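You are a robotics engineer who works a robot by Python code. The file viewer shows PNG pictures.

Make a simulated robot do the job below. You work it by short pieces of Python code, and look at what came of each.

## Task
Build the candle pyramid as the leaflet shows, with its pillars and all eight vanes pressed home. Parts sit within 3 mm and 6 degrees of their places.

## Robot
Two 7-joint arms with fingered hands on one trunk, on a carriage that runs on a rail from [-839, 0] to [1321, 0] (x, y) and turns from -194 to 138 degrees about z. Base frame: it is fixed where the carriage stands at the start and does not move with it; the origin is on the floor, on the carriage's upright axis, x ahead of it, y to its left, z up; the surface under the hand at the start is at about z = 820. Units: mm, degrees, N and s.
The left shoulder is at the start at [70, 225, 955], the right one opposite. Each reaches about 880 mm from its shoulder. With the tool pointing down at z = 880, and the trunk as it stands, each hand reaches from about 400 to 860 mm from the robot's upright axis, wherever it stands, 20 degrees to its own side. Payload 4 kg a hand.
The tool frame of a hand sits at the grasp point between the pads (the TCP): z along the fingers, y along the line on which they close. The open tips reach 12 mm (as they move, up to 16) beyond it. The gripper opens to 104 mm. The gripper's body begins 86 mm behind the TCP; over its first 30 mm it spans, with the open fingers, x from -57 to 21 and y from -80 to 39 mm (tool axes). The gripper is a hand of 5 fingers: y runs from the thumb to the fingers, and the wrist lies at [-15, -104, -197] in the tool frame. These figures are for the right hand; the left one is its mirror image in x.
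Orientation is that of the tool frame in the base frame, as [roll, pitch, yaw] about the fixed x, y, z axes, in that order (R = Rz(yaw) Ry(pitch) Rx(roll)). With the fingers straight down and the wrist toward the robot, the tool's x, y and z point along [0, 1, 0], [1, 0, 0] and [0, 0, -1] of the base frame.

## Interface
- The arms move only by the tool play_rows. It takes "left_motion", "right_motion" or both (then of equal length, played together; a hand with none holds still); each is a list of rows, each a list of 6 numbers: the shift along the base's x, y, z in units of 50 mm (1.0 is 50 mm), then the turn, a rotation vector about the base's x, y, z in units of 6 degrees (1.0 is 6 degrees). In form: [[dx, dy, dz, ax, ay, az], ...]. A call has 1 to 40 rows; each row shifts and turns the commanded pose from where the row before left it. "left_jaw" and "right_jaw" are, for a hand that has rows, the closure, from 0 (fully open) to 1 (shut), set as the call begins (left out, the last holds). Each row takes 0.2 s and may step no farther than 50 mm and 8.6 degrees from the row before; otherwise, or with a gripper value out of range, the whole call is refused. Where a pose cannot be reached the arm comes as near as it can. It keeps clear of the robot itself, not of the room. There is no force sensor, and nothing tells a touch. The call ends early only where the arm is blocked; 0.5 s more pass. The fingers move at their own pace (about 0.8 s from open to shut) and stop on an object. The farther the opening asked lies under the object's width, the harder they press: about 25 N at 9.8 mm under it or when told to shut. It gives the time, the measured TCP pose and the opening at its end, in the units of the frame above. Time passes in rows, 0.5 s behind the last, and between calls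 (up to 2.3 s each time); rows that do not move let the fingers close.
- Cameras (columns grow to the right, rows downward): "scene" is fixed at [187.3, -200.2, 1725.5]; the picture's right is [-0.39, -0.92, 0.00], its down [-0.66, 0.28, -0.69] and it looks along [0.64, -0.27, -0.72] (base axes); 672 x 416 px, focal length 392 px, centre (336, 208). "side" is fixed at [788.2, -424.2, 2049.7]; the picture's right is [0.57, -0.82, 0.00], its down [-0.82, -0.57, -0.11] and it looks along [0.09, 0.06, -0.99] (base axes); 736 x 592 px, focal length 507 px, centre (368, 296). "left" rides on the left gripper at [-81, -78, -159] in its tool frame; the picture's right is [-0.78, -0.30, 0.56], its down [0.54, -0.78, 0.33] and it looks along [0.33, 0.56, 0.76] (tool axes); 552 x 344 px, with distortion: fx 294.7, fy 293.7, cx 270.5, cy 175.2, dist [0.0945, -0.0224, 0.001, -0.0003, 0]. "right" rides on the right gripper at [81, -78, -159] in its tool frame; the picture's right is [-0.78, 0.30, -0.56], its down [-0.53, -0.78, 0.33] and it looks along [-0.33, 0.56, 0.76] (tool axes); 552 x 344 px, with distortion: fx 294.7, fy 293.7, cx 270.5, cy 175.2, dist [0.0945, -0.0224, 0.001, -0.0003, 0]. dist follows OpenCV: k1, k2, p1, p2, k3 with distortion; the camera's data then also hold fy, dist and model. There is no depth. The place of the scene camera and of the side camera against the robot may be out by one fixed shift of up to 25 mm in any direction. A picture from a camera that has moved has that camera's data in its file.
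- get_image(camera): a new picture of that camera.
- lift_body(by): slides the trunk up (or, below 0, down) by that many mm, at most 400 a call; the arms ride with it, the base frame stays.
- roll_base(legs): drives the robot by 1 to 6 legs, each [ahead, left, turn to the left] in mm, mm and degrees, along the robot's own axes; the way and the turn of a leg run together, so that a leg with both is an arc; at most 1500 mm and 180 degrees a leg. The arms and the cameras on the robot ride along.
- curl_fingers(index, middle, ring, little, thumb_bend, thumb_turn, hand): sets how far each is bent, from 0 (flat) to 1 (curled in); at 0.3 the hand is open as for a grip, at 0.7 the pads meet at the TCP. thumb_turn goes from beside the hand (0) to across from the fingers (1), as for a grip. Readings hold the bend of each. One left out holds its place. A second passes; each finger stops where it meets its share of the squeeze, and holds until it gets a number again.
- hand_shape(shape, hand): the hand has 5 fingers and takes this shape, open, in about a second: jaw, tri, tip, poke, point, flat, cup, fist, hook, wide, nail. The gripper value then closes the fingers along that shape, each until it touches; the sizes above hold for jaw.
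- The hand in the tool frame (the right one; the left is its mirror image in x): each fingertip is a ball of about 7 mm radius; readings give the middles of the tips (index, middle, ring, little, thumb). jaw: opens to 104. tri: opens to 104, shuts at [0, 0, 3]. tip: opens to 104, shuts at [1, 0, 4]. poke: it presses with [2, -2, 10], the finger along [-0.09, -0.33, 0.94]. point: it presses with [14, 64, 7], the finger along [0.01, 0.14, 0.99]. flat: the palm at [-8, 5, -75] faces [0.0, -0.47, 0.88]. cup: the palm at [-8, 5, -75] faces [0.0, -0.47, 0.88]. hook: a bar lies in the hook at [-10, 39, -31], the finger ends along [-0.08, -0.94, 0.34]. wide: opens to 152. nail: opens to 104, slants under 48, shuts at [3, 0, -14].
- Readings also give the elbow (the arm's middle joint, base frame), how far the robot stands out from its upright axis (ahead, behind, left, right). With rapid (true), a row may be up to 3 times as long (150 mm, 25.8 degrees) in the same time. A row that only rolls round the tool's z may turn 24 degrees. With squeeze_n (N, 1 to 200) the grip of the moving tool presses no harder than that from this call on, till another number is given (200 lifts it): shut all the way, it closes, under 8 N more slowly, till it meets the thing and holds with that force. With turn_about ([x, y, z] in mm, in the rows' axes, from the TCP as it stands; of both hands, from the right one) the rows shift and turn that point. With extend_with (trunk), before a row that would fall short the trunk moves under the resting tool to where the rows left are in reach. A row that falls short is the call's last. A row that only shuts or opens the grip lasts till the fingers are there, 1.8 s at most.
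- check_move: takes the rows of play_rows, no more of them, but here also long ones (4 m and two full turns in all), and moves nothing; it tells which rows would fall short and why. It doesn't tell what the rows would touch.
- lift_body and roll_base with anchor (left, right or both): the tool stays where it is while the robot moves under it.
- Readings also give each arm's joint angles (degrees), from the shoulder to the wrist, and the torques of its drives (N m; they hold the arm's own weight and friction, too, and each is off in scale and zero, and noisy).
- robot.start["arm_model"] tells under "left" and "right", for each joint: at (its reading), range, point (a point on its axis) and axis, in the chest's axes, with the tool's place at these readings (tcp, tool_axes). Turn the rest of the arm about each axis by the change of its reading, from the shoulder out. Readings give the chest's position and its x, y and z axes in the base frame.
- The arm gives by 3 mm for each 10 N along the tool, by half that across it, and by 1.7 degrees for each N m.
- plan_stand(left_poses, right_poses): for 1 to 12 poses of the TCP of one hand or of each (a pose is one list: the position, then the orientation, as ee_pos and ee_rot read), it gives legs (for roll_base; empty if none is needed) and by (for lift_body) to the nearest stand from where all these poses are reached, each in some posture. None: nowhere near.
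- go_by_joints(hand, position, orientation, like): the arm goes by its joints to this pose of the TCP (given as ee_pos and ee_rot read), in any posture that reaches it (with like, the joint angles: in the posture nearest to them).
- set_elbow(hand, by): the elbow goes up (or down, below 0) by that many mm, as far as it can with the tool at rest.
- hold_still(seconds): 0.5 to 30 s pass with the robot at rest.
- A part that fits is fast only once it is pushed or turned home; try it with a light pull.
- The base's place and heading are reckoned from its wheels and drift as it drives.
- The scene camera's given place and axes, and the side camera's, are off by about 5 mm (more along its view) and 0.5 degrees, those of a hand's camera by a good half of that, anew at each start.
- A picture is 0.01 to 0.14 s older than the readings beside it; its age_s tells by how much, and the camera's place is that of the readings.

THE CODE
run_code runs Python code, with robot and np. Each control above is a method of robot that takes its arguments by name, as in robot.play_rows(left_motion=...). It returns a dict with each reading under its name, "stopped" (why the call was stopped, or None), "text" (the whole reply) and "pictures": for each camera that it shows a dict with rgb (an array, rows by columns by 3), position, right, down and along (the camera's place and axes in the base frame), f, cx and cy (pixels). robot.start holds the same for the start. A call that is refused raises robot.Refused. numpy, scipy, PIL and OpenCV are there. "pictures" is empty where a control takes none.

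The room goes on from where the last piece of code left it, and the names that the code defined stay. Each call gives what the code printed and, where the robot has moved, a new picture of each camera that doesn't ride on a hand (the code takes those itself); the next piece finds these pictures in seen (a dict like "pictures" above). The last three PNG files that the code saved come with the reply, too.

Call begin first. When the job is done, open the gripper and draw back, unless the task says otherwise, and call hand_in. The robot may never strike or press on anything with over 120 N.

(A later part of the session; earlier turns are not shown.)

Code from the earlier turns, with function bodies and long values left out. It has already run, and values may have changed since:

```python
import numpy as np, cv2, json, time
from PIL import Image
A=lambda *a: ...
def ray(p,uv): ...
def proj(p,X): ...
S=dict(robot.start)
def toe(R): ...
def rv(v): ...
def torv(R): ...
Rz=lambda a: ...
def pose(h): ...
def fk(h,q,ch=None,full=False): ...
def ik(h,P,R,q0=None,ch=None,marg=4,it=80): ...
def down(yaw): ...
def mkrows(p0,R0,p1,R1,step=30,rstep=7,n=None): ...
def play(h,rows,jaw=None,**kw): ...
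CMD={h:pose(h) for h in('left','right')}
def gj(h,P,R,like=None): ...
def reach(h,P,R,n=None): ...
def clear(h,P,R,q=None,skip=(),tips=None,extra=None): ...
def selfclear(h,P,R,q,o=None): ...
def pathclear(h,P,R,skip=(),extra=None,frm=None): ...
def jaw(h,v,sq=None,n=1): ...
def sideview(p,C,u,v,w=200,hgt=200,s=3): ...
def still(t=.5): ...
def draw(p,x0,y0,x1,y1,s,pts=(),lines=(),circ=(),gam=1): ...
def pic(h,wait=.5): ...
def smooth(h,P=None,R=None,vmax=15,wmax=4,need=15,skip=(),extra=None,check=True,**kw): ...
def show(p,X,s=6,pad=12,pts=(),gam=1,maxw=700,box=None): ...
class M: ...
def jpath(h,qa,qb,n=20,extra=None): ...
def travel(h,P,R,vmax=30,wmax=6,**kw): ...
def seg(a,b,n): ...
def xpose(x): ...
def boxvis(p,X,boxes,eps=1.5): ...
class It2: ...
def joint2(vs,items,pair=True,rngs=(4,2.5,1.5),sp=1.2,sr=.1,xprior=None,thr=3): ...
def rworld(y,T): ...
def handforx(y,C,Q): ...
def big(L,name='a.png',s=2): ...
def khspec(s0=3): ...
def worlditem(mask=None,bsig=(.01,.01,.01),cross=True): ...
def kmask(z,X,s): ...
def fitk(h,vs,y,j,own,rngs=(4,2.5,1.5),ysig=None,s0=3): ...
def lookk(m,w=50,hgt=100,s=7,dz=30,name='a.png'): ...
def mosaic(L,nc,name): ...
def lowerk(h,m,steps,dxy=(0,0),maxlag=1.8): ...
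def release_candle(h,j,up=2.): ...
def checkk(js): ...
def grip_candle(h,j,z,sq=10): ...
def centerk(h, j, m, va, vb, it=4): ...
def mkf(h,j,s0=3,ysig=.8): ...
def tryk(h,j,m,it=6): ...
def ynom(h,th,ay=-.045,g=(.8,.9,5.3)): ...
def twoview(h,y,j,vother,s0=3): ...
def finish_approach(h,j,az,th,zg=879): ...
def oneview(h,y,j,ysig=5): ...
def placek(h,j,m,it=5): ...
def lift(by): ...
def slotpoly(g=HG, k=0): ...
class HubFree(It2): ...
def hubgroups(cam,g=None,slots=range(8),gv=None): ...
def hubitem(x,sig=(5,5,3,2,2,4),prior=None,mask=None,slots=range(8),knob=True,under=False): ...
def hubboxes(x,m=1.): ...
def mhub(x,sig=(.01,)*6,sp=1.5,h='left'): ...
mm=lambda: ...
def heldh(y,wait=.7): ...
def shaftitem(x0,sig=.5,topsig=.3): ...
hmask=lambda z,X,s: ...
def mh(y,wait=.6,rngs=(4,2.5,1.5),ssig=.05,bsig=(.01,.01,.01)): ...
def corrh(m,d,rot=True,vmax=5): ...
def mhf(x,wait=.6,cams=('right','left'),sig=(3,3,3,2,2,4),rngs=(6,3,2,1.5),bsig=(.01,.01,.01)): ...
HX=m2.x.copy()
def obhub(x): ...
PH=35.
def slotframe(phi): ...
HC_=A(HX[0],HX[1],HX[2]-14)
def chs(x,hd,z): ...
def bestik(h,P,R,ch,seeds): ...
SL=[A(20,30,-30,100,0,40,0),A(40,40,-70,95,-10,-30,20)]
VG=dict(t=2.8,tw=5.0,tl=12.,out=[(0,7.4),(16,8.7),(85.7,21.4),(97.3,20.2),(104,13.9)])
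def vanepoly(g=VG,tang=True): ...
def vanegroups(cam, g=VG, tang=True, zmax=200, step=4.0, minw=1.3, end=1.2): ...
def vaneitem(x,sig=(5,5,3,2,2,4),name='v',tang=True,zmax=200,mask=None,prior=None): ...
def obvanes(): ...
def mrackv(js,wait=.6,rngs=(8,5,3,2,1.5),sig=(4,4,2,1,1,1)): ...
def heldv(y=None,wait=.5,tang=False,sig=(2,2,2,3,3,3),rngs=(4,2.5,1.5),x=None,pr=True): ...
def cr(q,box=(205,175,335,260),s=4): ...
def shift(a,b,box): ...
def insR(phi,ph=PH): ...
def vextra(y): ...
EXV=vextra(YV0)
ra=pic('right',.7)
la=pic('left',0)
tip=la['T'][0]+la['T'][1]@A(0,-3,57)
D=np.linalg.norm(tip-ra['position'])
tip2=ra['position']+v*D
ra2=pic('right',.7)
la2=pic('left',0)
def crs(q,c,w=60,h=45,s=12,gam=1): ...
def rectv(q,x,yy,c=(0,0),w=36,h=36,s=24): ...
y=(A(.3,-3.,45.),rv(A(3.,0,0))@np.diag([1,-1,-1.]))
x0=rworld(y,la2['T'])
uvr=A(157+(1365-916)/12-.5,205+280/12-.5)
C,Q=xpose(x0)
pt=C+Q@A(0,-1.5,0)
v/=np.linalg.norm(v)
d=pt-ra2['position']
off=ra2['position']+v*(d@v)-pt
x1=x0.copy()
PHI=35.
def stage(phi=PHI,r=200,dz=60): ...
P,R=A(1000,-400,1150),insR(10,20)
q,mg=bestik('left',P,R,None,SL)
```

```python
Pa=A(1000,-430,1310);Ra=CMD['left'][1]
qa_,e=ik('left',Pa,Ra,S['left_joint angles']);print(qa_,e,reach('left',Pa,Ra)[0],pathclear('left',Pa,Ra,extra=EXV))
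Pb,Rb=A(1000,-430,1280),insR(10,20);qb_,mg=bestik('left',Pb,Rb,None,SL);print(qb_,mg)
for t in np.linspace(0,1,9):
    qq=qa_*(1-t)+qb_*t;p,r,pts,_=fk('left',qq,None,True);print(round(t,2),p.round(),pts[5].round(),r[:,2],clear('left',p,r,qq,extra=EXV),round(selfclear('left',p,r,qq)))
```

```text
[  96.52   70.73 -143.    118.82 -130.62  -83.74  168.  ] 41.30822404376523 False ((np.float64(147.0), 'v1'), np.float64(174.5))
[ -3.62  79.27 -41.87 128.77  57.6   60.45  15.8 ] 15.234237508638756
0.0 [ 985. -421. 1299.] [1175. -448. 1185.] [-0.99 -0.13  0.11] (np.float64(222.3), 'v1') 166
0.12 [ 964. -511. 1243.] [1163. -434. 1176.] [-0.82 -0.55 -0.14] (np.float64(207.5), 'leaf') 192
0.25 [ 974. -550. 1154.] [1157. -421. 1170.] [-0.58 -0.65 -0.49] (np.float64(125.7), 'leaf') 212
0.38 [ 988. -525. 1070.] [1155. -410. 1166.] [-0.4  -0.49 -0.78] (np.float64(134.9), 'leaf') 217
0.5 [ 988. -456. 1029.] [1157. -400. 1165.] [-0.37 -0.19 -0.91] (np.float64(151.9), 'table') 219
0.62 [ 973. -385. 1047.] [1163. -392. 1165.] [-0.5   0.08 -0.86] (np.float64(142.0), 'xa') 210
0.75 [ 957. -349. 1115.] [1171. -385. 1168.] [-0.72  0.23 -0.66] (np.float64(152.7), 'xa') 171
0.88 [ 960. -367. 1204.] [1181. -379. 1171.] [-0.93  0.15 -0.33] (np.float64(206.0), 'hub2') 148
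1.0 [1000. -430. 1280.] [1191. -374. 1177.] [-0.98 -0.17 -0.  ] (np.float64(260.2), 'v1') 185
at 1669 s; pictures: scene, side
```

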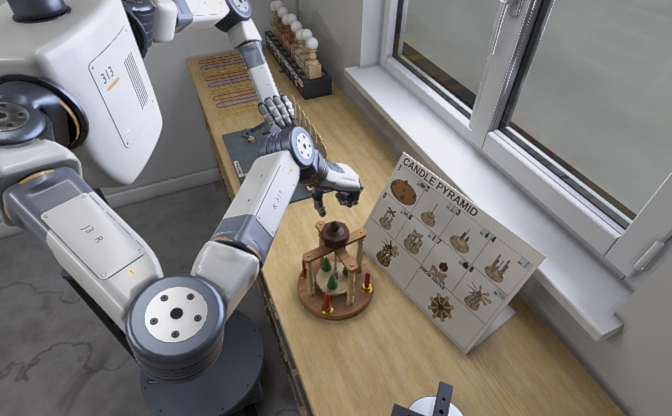

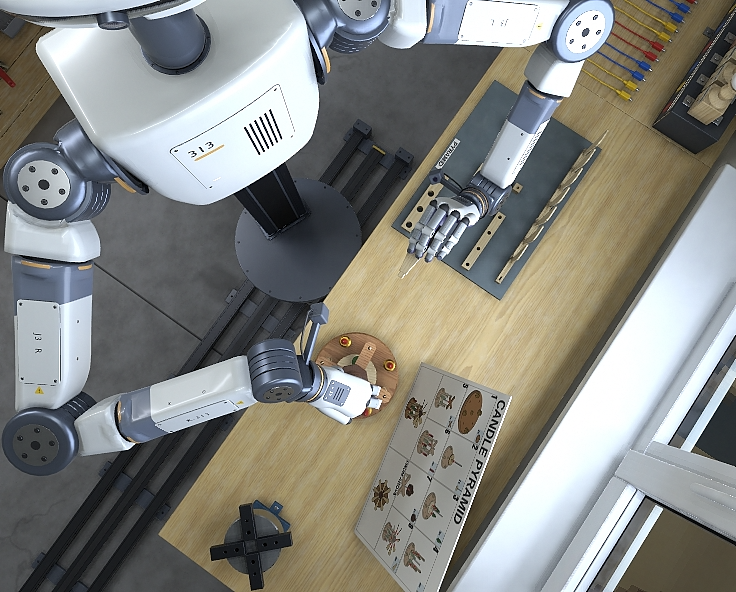

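```python
def gq(h,q,need=50,extra=None):
    c,s,z=jpath(h,S[h+'_joint angles'],q,30,extra);print('jpath',c,s,z)
    if c[0]<need or s<need: raise RuntimeError('jpath')
    P,R=fk(h,q,None)[:2];return gj(h,P,R,q)
qm=qa_*.42+qb_*.58;print(qm)
PS,RS=stage(20,230,90),insR(20,30);qs,mg=bestik('left',PS,RS,None,SL);print(qs,mg,PS,jpath('left',qm,qs,30,EXV))
gq('left',qm,extra=EXV)
l1=pic('left',.5)
gq('left',qs,extra=EXV)
l2=pic('left',.5);r2=pic('right',0)
mosaic([cr(q,s=4) for q in (la2,l1,l2)],3,'b.png');big([l2,r2])
```

```text
[ 38.44  75.68 -84.35 124.59 -21.46  -0.11  79.72]
[ -9.96  49.32 -55.99 113.35  48.68  63.54   2.08] 30.65427898402895 [ 940.98 -361.6  1122.43] ((np.float64(136.2), 'xa'), 152, 1031)
jpath (np.float64(108.6), 'leaf') 187 1008
Traceback (most recent call last):
  File "code260", line 7, in <module>
    gq('left',qm,extra=EXV)
    ~~^^^^^^^^^^^^^^^^^^^^^
  File "code260", line 4, in gq
    P,R=fk(h,q,None)[:2];return gj(h,P,R,q)
                                ~~^^^^^^^^^
  File "code11", line 5, in gj
    r=upd(robot.go_by_joints(hand=h,position=[float(x) for x in P],orientation=[float(x) for x in toe(R)],**({'like':[float(x) for x in like]} if like is not None else {})))
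          ~~~~~~~~~~~~~~~~~~^^^^^^^^^^^^^^^^^^^^^^^^^^^^^^^^^^^^^^^^^^^^^^^^^^^^^^^^^^^^^^^^^^^^^^^^^^^^^^^^^^^^^^^^^^^^^^^^^^^^^^^^^^^^^^^^^^^^^^^^^^^^^^^^^^^^^^^^^^^^^^^^
Refused: it found no way there; nothing moved
at 1669 s; pictures: scene, side
```

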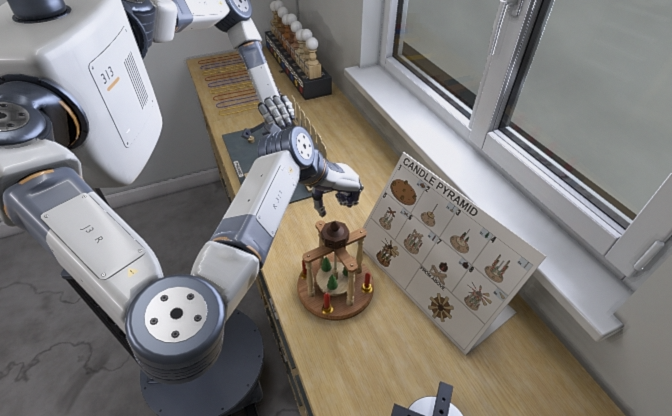

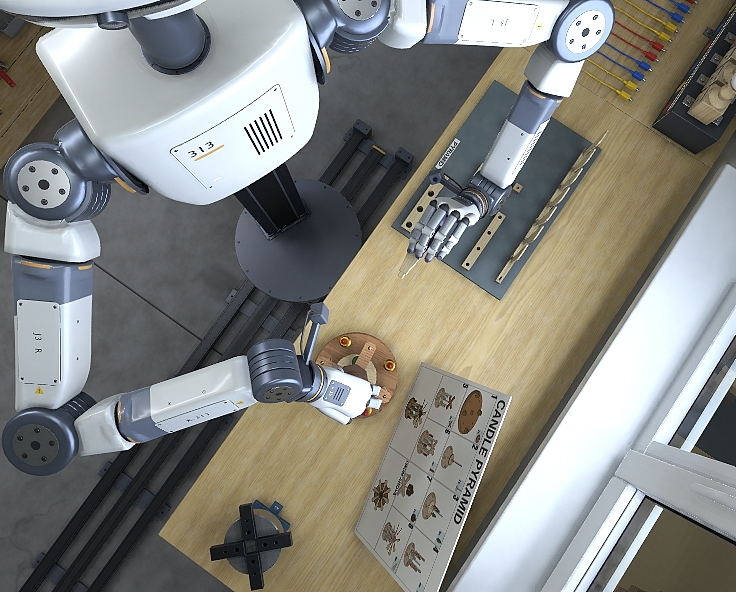

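```python
def gqs(h,qs,extra=None,need=50):
    for q in qs:
        try: gq(h,A(q),need,extra)
        except robot.Refused as e: print('refused',A(q).round(),e);return False
    return True
q1=qa_*.7+qb_*.3;q2=qa_*.25+qb_*.75;print(q1,q2)
ok=gqs('left',[q1,q2,qs],EXV)
l2=pic('left',.5);r2=pic('right',0)
mosaic([cr(q,s=4) for q in (la2,l2)],3,'b.png');big([l2,r2])
```

```text
[  66.48   73.29 -112.66  121.81  -74.16  -40.48  122.34] [ 21.42  77.13 -67.16 126.28  10.54  24.4   53.85]
jpath (np.float64(118.1), 'leaf') 185 1118
left pos [ 979.8 -547.4 1116.9] rot [130.5 -17.6 -53.3] gap 0.9 q [  62.   74. -108.  121.  -75.  -39.  122.] None elbow [1415.1, -358.8, 1346.7]
jpath (np.float64(121.0), 'leaf') 169 1030
refused [ 21.  77. -67. 126.  11.  24.  54.] it found no way there; nothing moved
at 1671 s; pictures: scene, side, b.png, a.png
```

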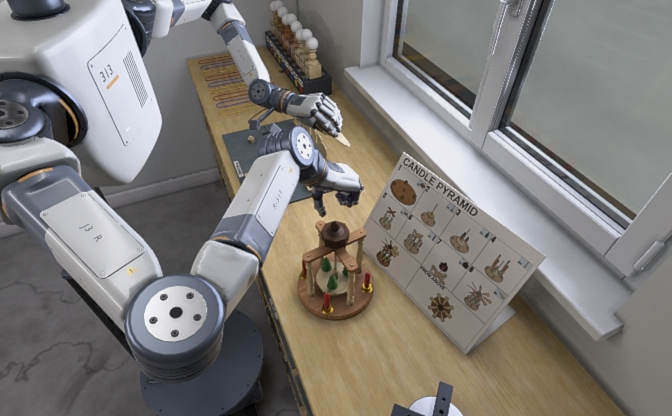

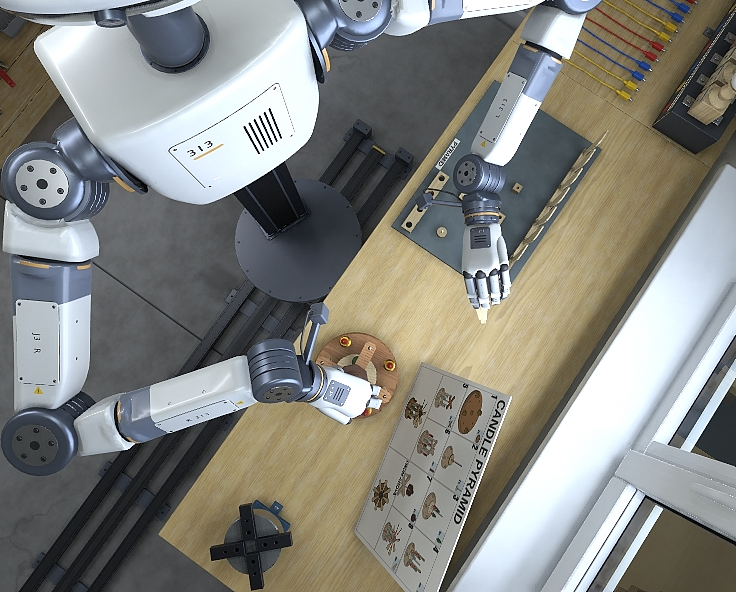

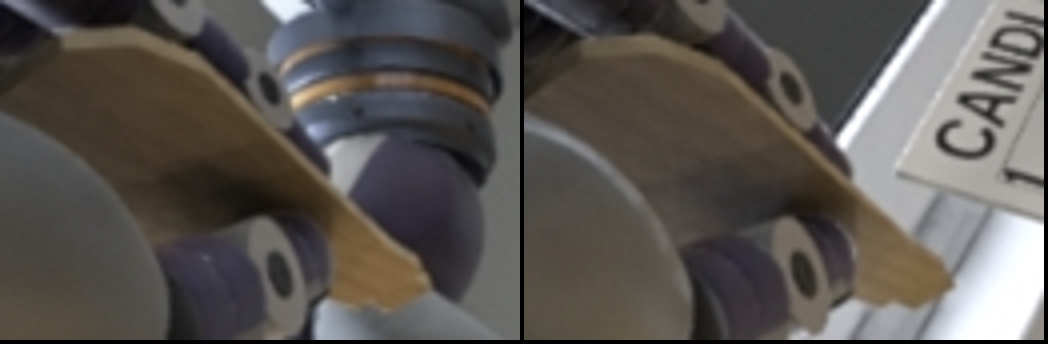

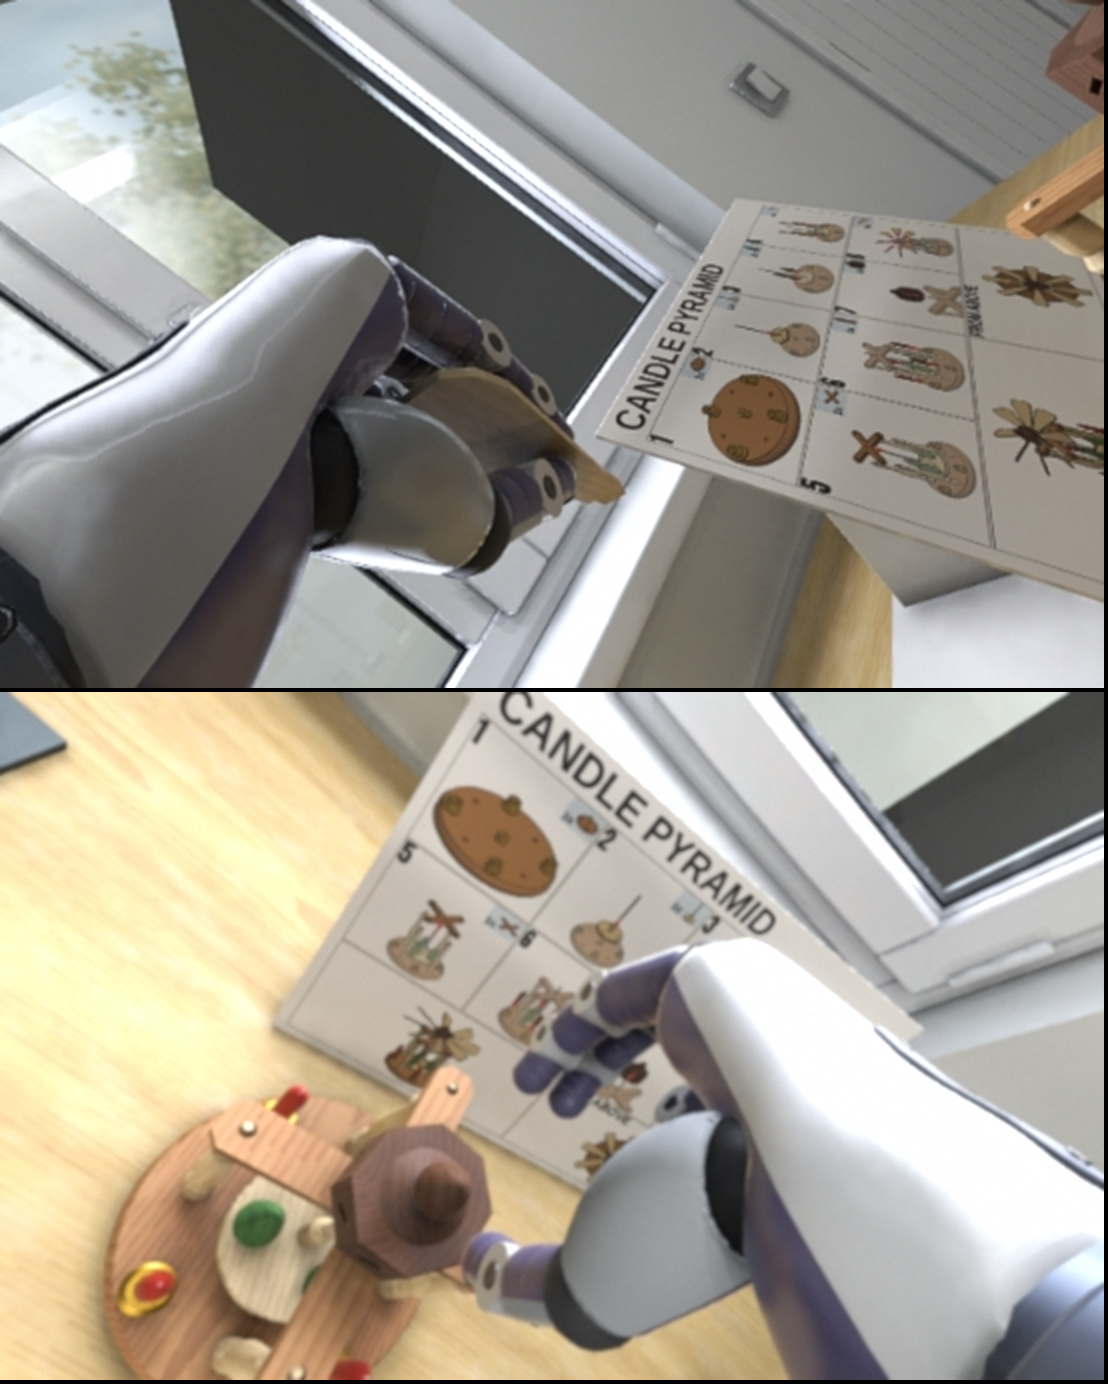

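```python
q3=qa_*.5+qb_*.5
ok=gqs('left',[q3,qs],EXV)
l2=pic('left',.5);r2=pic('right',0)
mosaic([cr(q,s=4) for q in (la2,l2)],3,'b.png')
```

```text
jpath (np.float64(121.1), 'leaf') 212 1031
left pos [ 987.4 -455.8 1032.2] rot [155.4  -2.9 -69.1] gap 0.9 q [ 48.  75. -94. 125. -33. -12.  89.] None elbow [1425.8, -341.1, 1327.0]
jpath (np.float64(130.4), 'xa') 153 1012
refused [-10.  49. -56. 113.  49.  64.   2.] it found no way there; nothing moved
at 1674 s; pictures: scene, side, b.png
```

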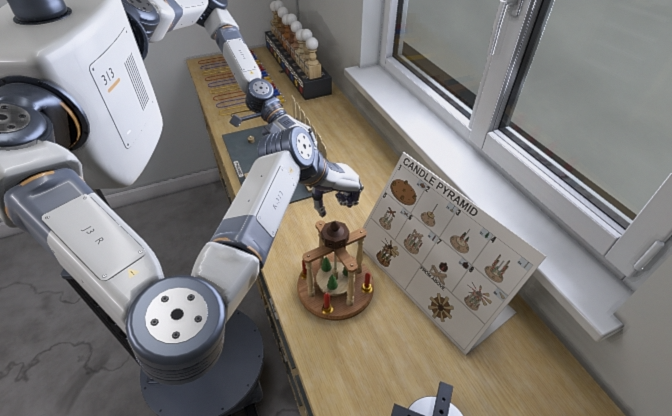

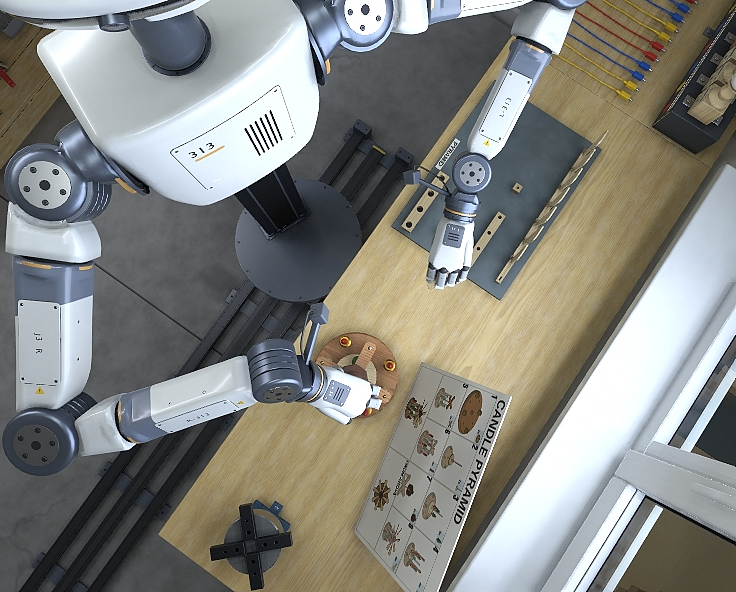

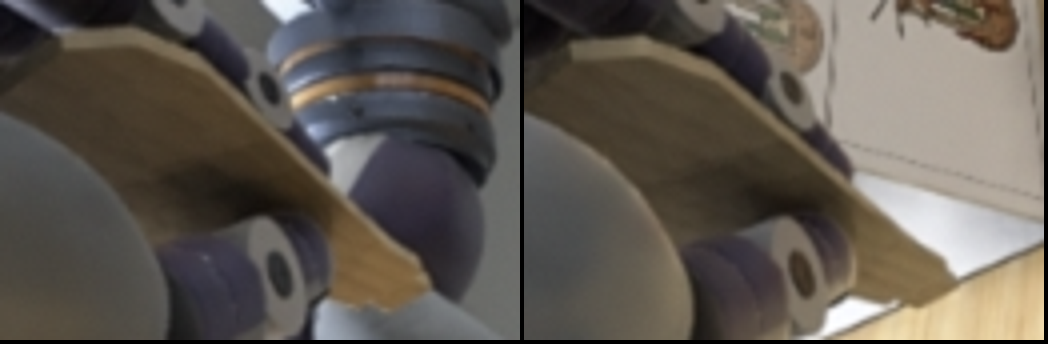

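```python
qn=A(S['left_joint angles'])
ok=gqs('left',[qn*(1-t)+qs*t for t in (.4,.7,1.)],EXV)
l2=pic('left',.5);r2=pic('right',0)
mosaic([cr(q,s=4) for q in (la2,l2)],3,'b.png')
```

```text
jpath (np.float64(130.4), 'xa') 193 1012
left pos [ 921.  -302.3 1034.2] rot [138.8  17.5 -94.4] gap 1.2 q [ 24.  65. -78. 120.  -1.  18.  54.] None elbow [1406.4, -322.8, 1256.7]
jpath (np.float64(130.7), 'xa') 153 1034
left pos [ 894.9 -287.1 1102.9] rot [108.4  22.7 -96.5] gap 1.2 q [  6.  57. -65. 117.  23.  40.  29.] None elbow [1400.7, -279.3, 1203.0]
jpath (np.float64(135.8), 'krack') 152 1102
left pos [ 941.4 -360.8 1119.2] rot [ 90.   30.  -70.1] gap 0.6 q [-12.  49. -54. 113.  47.  63.   3.] None elbow [1396.2, -205.3, 1169.3]
at 1679 s; pictures: scene, side, b.png
```

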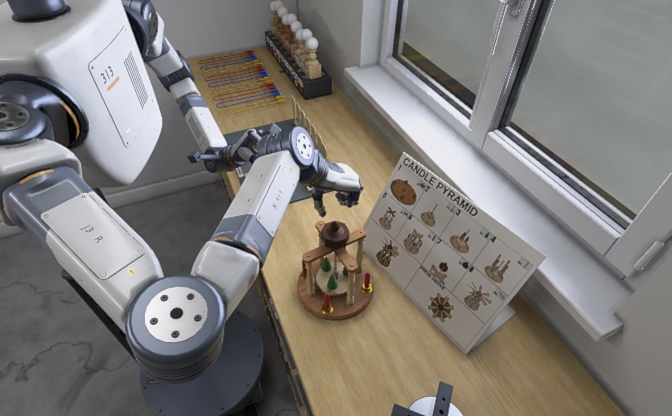

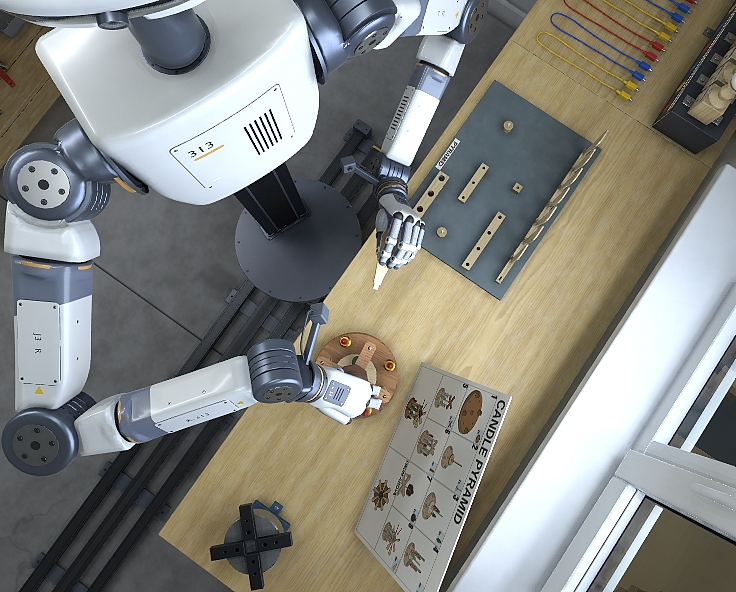

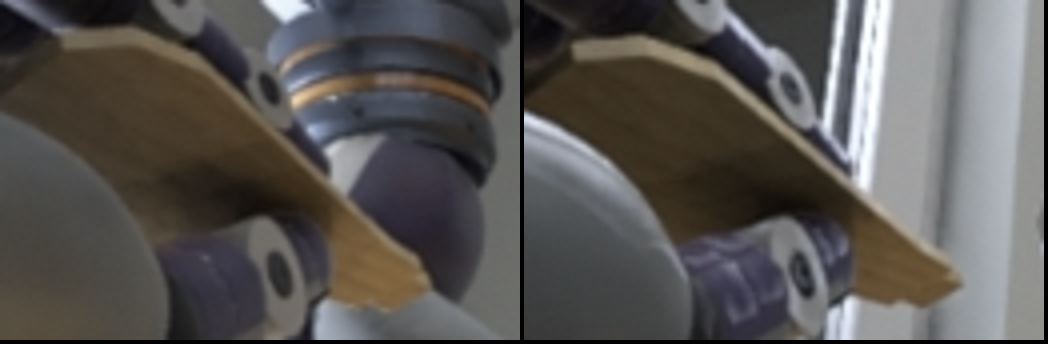

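```python
VG.update(t=3.0,tt=2.7,tw=5.,tl=10.3,tc=2.,tip=(4.1,.55),out=[(0,7.45),(12.5,8.25),(85.7,21.4),(97.3,20.2),(104,13.9)])
_vg_blade=vanegroups if '_vg_blade' not in globals() else _vg_blade
def vanegroups(cam,g=VG,tang=True,zmax=200,step=3.,**kw):
    G=_vg_blade(cam,g,False,zmax,step,**kw)
    if tang:
        s=np.sign(cam[1]);t=g['tt']/2
        for sx in (-1,1):
            y=-s*t if sx*cam[0]>g['tw'] else s*t
            G.append(seg((sx*g['tw'],y,-1.5),(sx*g['tw'],y,-g['tl']+g['tc']+.5),5))
            if abs(cam[1])>.5*abs(cam[2]) and (abs(cam[0])<1.5*abs(cam[1]) or sx*cam[0]>0): G.append(seg((sx*(g['tw']+1.1),s*g['t']/2,0),(sx*(g['tw']+1.7),s*g['t']/2,0),2))
        v=cam-A(0,0,-g['tl'])
        y,z=(s*g['tip'][1],-g['tl']) if abs(v[1])*g['tc']-v[2]*(t-g['tip'][1])>0 else (s*t,-g['tl']+g['tc'])
        G.append(seg((-3.2,y,z),(3.2,y,z),6))
    return G
def vboxes(C,Q,m=.8):
    return [(C+Q@A(0,0,(z0+z1)/2),Q,A(w+m,1.5+m,(z1-z0)/2+m*(z0<0))) for z0,z1,w in((-10.3,0,5),(0,14,8.3),(14,28,10.6),(28,42,13.2),(42,60,16.4),(60,104,21.4))]
KZ=HX[2]+16+3.5
def mknob(x=None,wait=.6):
    m=mhf(HX if x is None else x,wait,cams=('right',),sig=(2,2,.3,.5,.5,3),rngs=(6,3,2,1.5));T=m.vs[0]['T'];C,Q=xpose(m.x);m.k=T[1].T@(C+Q@A(0,0,16)-T[0]);m.T=T;print('knob in tool',m.k);return m
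m2=mknob();d=m2.T[1]@(m2.k-A(-.8,.5,3.5+25))
smooth('right',CMD['right'][0]+d,down(-80),check=False)
m2=mknob(m2.x);d=m2.T[1]@(m2.k-A(-.8,.5,3.5))
smooth('right',CMD['right'][0]+d,down(-80),vmax=8,check=False)
m2=mknob(m2.x);print(A(S['right_fingertips']))
mosaic([show(m2.vs[0],np.vstack(list(m2.o['X'][0].values())),pad=20,maxw=1000)],1,'a.png')
```

```text
hub bottom [ 724.99 -440.05 1018.51] tilt [0.14 0.  ] yaw -45.8 w [ 724.52 -440.64    7.04] ['141/271', '101/133']
knob in tool [ 0.67 -1.07 62.45]
hub bottom [ 724.7  -439.97 1018.55] tilt [0.17 0.16] yaw -45.8 w [ 724.52 -440.64    7.04] ['136/244', '96/128']
knob in tool [-1.04  0.44 28.59]
hub bottom [ 724.66 -439.8  1018.67] tilt [0.28 0.41] yaw -45.9 w [ 724.52 -440.64    7.04] ['125/222', '85/117']
knob in tool [-0.69  0.52  3.4 ]
[[  8.2  30.6   3.9]
 [ -7.4  30.4   3.9]
 [-24.6  -6.6 -55.5]
 [-36.6  -8.3 -62.1]
 [ -0.1 -30.7   3.5]]
at 1684 s; pictures: scene, side, a.png
```

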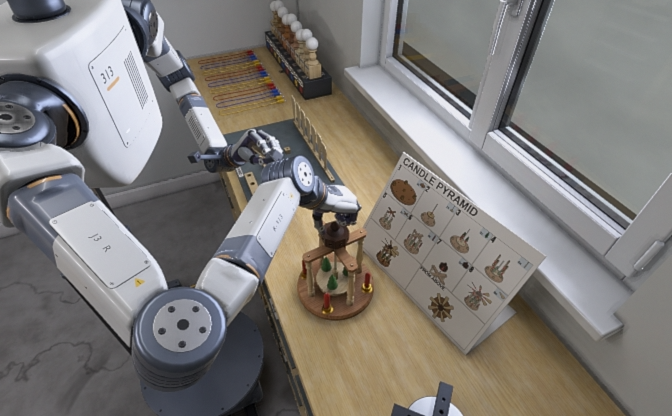

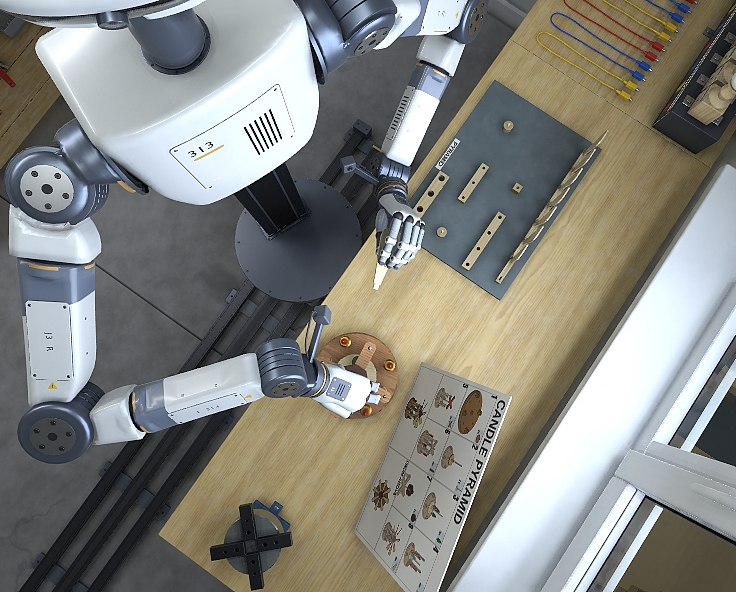

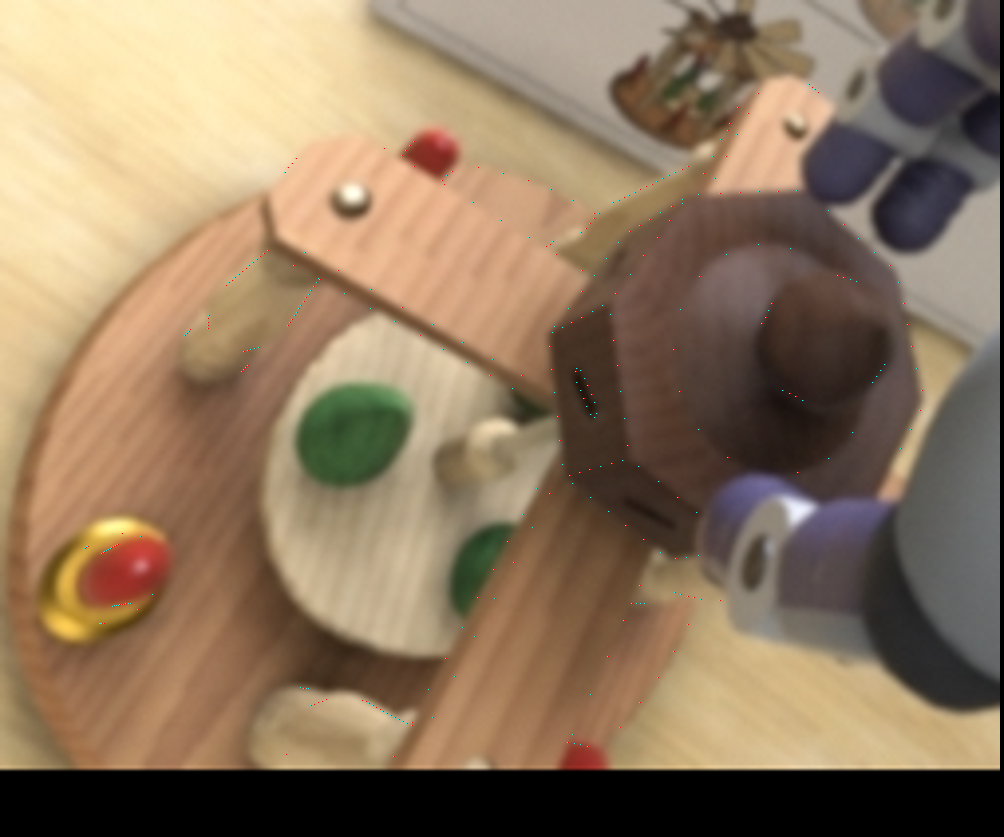

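```python
print(jaw('right',.72,sq=15,n=2));print(jaw('right',1.,sq=15,n=3),A(S['right_fingertips'])[[0,1,4]].ravel())
for i in range(3): m2=mknob(m2.x,.8)
smooth('right',None,Rz(-9)@CMD['right'][1],wmax=3,check=False)
x=m2.x.copy();x[5]-=9
for i in range(2): m2=mknob(x,.8);x=m2.x
mosaic([show(m2.vs[0],np.vstack(list(m2.o['X'][0].values())),pad=20,maxw=1000),cr(pic('left',0))],2,'a.png')
```

```text
30.3
16.3 [  8.8  13.5   4.3  -8.8  13.8   4.2   0.9 -15.9   3.1]
hub bottom [ 724.92 -441.06 1018.85] tilt [-1.73  0.22] yaw -47.6 w [ 724.52 -440.64    7.04] ['141/242', '71/104']
knob in tool [-0.41  0.28  3.03]
hub bottom [ 724.97 -441.25 1019.01] tilt [-2.37  0.04] yaw -47.6 w [ 724.52 -440.64    7.04] ['140/242', '69/104']
knob in tool [-0.48  0.03  2.99]
hub bottom [ 725.   -441.3  1019.16] tilt [-2.62 -0.16] yaw -47.7 w [ 724.52 -440.64    7.04] ['143/242', '65/104']
knob in tool [-0.51 -0.14  2.84]
hub bottom [ 724.67 -441.38 1019.28] tilt [-3.04  0.45] yaw -56.0 w [ 724.52 -440.64    7.04] ['142/233', '66/106']
knob in tool [-0.48 -0.21  2.62]
hub bottom [ 724.6  -441.37 1019.37] tilt [-3.08  0.58] yaw -56.1 w [ 724.52 -440.64    7.04] ['140/234', '68/106']
knob in tool [-0.47 -0.18  2.65]
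at 1692 s; pictures: scene, side, a.png
```

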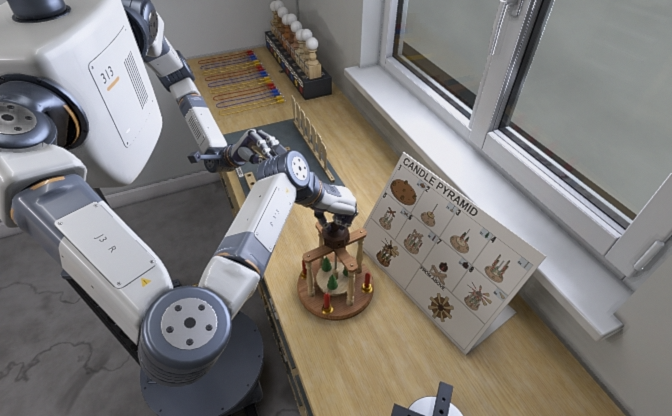

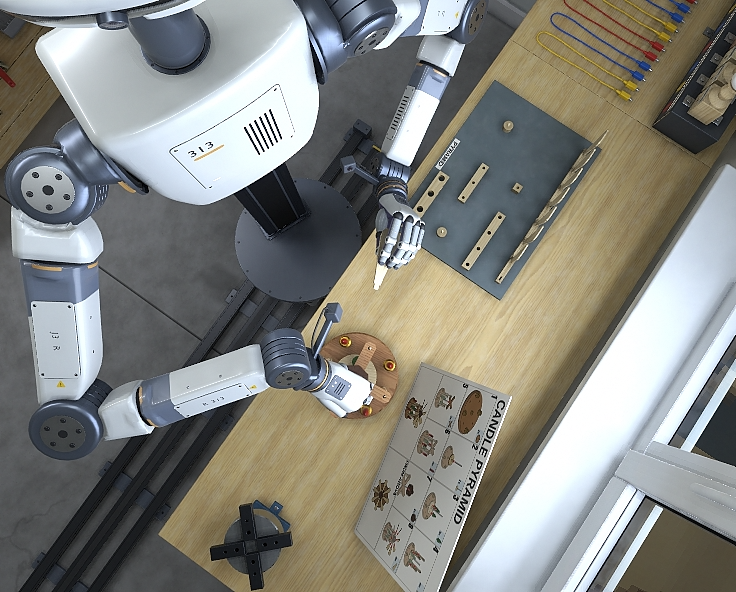

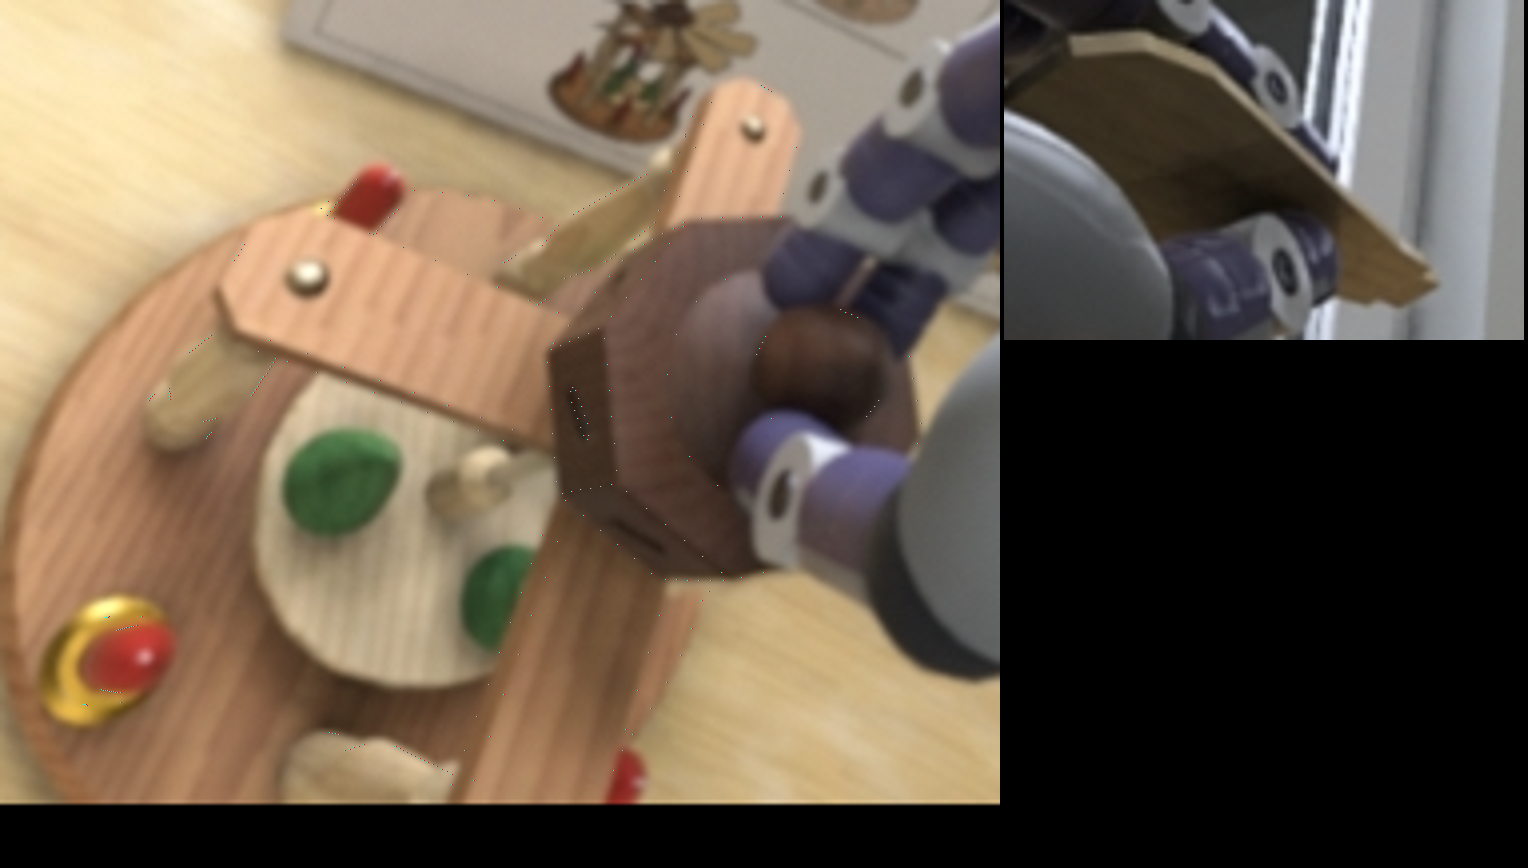

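```python
def mknob(x=None,wait=.6):
    m=mhf(HX if x is None else x,wait,cams=('right',),sig=(2,2,1,2,2,3),rngs=(6,3,2,1.5));T=m.vs[0]['T'];C,Q=xpose(m.x);m.k=T[1].T@(C+Q@A(0,0,16)-T[0]);m.T=T;print('  knob in tool',m.k,'hand-cmd',pose('right')[0]-CMD['right'][0]);return m
p0,R0=CMD['right'];play('right',mkrows(p0,R0,p0+A(-.3,-1.8,-4.5),R0,n=4))
for i in range(4): m2=mknob(m2.x,.8)
print(S['right_finger_gap'],A(S['right_fingertips'])[[0,1,4]].ravel())
```

```text
hub bottom [ 724.91 -439.04 1018.97] tilt [ 1.01 -1.36] yaw -56.8 w [ 724.52 -440.64    7.04] ['147/237', '75/117']
  knob in tool [-1.17 -0.76 -1.3 ] hand-cmd [-0.17 -0.15  0.44]
hub bottom [ 724.87 -439.   1018.95] tilt [ 1.17 -1.49] yaw -56.9 w [ 724.52 -440.64    7.04] ['151/237', '76/117']
  knob in tool [-1.13 -0.76 -1.37] hand-cmd [-0.17 -0.25  0.44]
hub bottom [ 724.85 -439.04 1018.84] tilt [ 1.23 -1.43] yaw -56.8 w [ 724.52 -440.64    7.04] ['151/237', '78/118']
  knob in tool [-1.17 -0.67 -1.22] hand-cmd [-0.27 -0.25  0.44]
hub bottom [ 724.86 -439.03 1018.91] tilt [ 1.13 -1.44] yaw -56.9 w [ 724.52 -440.64    7.04] ['151/237', '74/117']
  knob in tool [-1.16 -0.75 -1.26] hand-cmd [-0.17 -0.25  0.44]
16.5 [  7.6  12.5   2.5  -9.3  12.7   4.1  -0.3 -15.7   1.8]
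at 1697 s; pictures: scene, side
```

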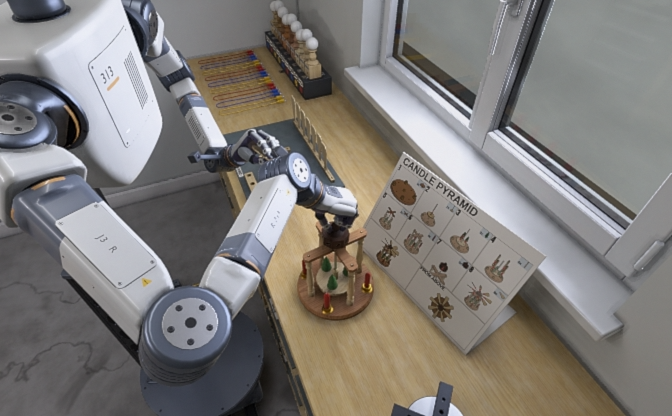

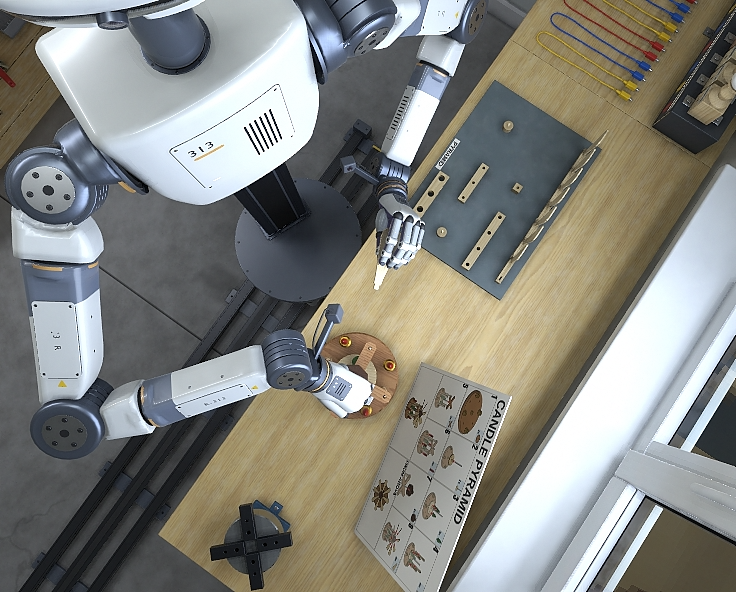

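```python
p0,R0=CMD['right'];play('right',mkrows(p0,R0,p0+A(0.3,0,-3),R0,n=3))
for i in range(2): m2=mknob(m2.x,.8)
def slotof(xh,phi=None):
    phi=PHI if phi is None else phi
    k=np.round((phi-xh[5])/45);C,Q=xpose(xh);K=Q@Rz(45*k);c,s=np.cos(np.radians(PH)),np.sin(np.radians(PH))
    return C+K@A(29.8,0,-14),K@np.c_[A(0,c,s),A(0,-s,c),A(1,0,0)],int(k)%8   # mouth, axes (u,n,out)
Sm,F,k=slotof(m2.x);print(Sm,F,k)
# vane frame = slot frame turned half round its axis (x=-u, y=-n)
FLIP=np.diag([-1,-1,1.])
YV=(A(.3,-2.,48.),rv(A(2.,0,0))@np.diag([1,-1,-1.]))
def handforv(y,Sm,F,gap): 
    Q=F@FLIP;return handforx(y,Sm+F[:,2]*(gap+VG['tl']),Q)
P,R=handforv(YV,Sm,F,40);print(P,toe(R),toe(insR(33)))
EXV=vextra(YV)
travel('left',P,R,need=20,extra=EXV,vmax=20)
P,R=handforv(YV,Sm,F,15);smooth('left',P,R,extra=EXV,need=5,vmax=10)
l3=pic('left',.6);r3=pic('right',0);big([l3,r3])
```

```text
hub bottom [ 725.59 -438.62 1019.69] tilt [ 2.51 -1.43] yaw -56.0 w [ 724.52 -440.64    7.04] ['138/231', '71/115']
  knob in tool [-0.46 -1.06 -2.75] hand-cmd [-0.97 -1.15  2.64]
hub bottom [ 725.6  -438.66 1019.72] tilt [ 2.33 -1.48] yaw -56.3 w [ 724.52 -440.64    7.04] ['142/232', '76/116']
  knob in tool [-0.45 -1.07 -2.58] hand-cmd [-0.97 -1.15  2.64]
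[ 750.02 -422.72 1034.92] [[-0.47  0.3   0.83]
 [ 0.66 -0.51  0.55]
 [ 0.59  0.81  0.04]] 2
[ 831.75 -368.23 1039.69] [ 91.12  36.07 -54.5 ] [ 90.  35. -57.]
left pos [ 830.7 -368.4 1039.9] rot [ 91.5  36.  -54.3] gap 1.2 q [ -8.  19. -56.  90.  49.  66.  -7.] (np.float64(47.7), 'xa')
Traceback (most recent call last):
  File "code267", line 16, in <module>
    P,R=handforv(YV,Sm,F,15);smooth('left',P,R,extra=EXV,need=5,vmax=10)
                             ~~~~~~^^^^^^^^^^^^^^^^^^^^^^^^^^^^^^^^^^^^^
  File "code40", line 6, in smooth
    if c[0]<need or s<min(need,15): raise RuntimeError('path clearance %s self %s'%(c,s))
                                    ^^^^^^^^^^^^^^^^^^^^^^^^^^^^^^^^^^^^^^^^^^^^^^^^^^^^^
RuntimeError: path clearance (np.float64(1.6), 'hub2') self 77.2
at 1702 s; pictures: scene, side
```

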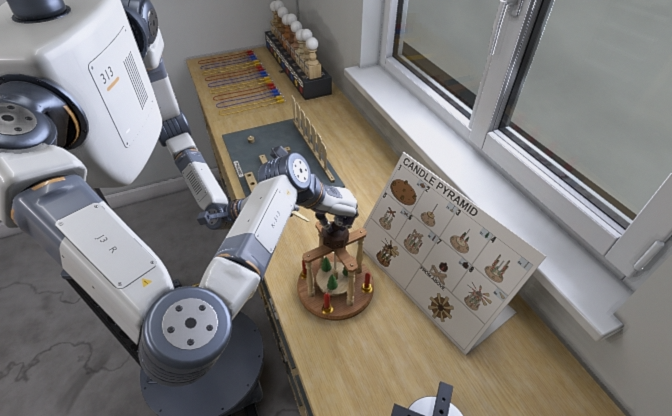

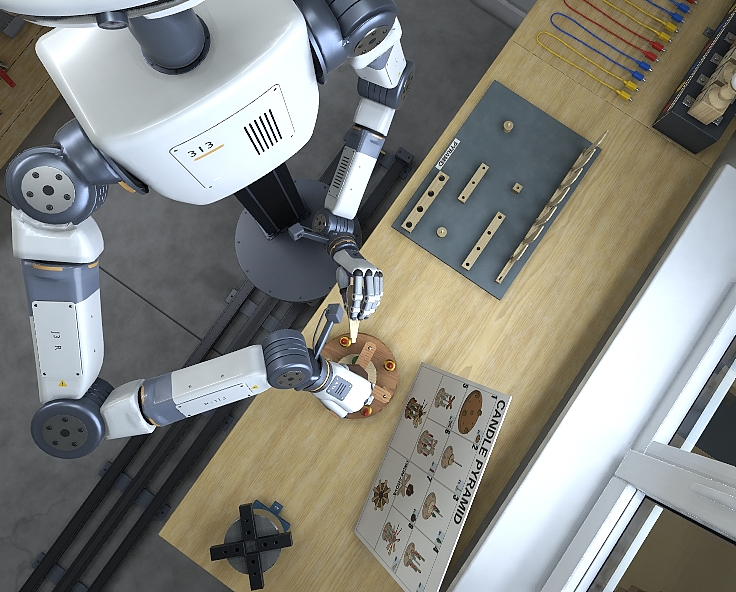

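```python
HSK=('hub','hub2','knob','shaft')
smooth('left',P,R,extra=EXV,need=5,vmax=10,skip=HSK)
INS=[]  # slots (hub frame index) that hold a vane
def slotk(xh,k):
    C,Q=xpose(xh);K=Q@Rz(45*k);c,s=np.cos(np.radians(PH)),np.sin(np.radians(PH))
    return C+K@A(29.8,0,-14),K@np.c_[A(0,c,s),A(0,-s,c),A(1,0,0)]
def insboxes(xh):
    B=[]
    for k in INS: Sm,F=slotk(xh,k);B+=vboxes(Sm,F,1.5)[1:]
    return B
def mv2(xh,y,wait=.6,vs=None,rngs=(3,2,1.3),sv=(1.5,1.5,1.5,2,2,2),sh=(2,2,1,1.5,1.5,2),sp=1.5,pr=True,Cv=None):
    if vs is None: still(wait);vs=[pic(c,0) for c in('right','left')]
    T=vs[1]['T'];C0,Q0_=(T[0]+T[1]@y[0],T[1]@y[1]) if Cv is None else Cv;tl=A(0,0,-VG['tl']);tip0=C0+Q0_@tl
    def vpose(x): Q=Q0_@rv(x[3:6]);return tip0+Q0_@x[:3]-Q@tl,Q
    def vloc(x,z): C,Q=vpose(x);return vanegroups(Q.T@(z['position']-C))
    hb=lambda s,m:hubboxes(s['h'],m)[:4]
    V=It2('v',np.zeros(6),local=vloc,pose=vpose,prior=lambda x:x/A(sv),mask=lambda z,X,s:boxvis(z,X,hb(s,.5)+insboxes(s['h']),.1),gate=.3,sig=.25);V.occ=[]
    H=hubitem(xh,sh,mask=lambda z,X,s:boxvis(z,X,vboxes(*vpose(s['v']),1.3)+insboxes(s['h']),.1));H.occ=[]
    vs2,o=joint2(vs,[H,V],rngs=rngs,sp=sp,sr=.15,thr=2)
    m=M();m.raw=vs;m.vs=vs2;m.o=o;m.x=o['h'];m.C,m.Q=vpose(o['v']);m.T=vs2[1]['T'];m.y=(m.T[1].T@(m.C-m.T[0]),m.T[1].T@m.Q)
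    m.S,m.F,m.k=slotof(m.x);m.e=m.F.T@(m.C+m.Q@tl-m.S);m.w=m.F.T@torv(m.Q@(m.F@FLIP).T)
    if pr: print('%.1f e(u,n,out)'%S['time'],m.e,'rot',m.w.round(1),'| hub',m.x[2:].round(1),'y',m.y[0].round(1),torv(m.y[1]@np.diag([1,-1,-1.])).round(1),list(o['inl'].values()))
    return m
def lookv(m,s=9,name='a.png',w=100,h=80):
    L=[]
    for i in (0,1):
        z=m.vs[i];c=proj(z,m.S+m.F[:,2]*(6 if i==0 else 3));x0,y0=int(c[0]-w/2),int(c[1]-h/2)
        L.append(draw(z,x0,y0,x0+w,y0+h,s,(),[np.vstack(list(m.o['X'][i].values()))],gam=.7))
    mosaic(L,2,name)
m=mv2(m2.x,YV,rngs=(7,4,2.5,1.5),sv=(3,3,3,3,3,3));lookv(m);print(m.o['D']);big(m.raw,'b.png')
```

```text
1703.9 e(u,n,out) [-0.81  0.23 13.45] rot [-0.2  2.7  2.7] | hub [1047.4    2.6   -1.7  -56.6] y [ 2.  -3.8 46.4] [ 2.3  2.7 -2.7] ['78/117', '79/114', '17/76', '38/76']
[[ 0.4   0.68 -0.25 -0.   -0.03  0.1 ]
 [-1.24 -1.08  1.11 -0.02  0.04 -0.1 ]]
at 1704 s; pictures: scene, side, a.png, b.png
```

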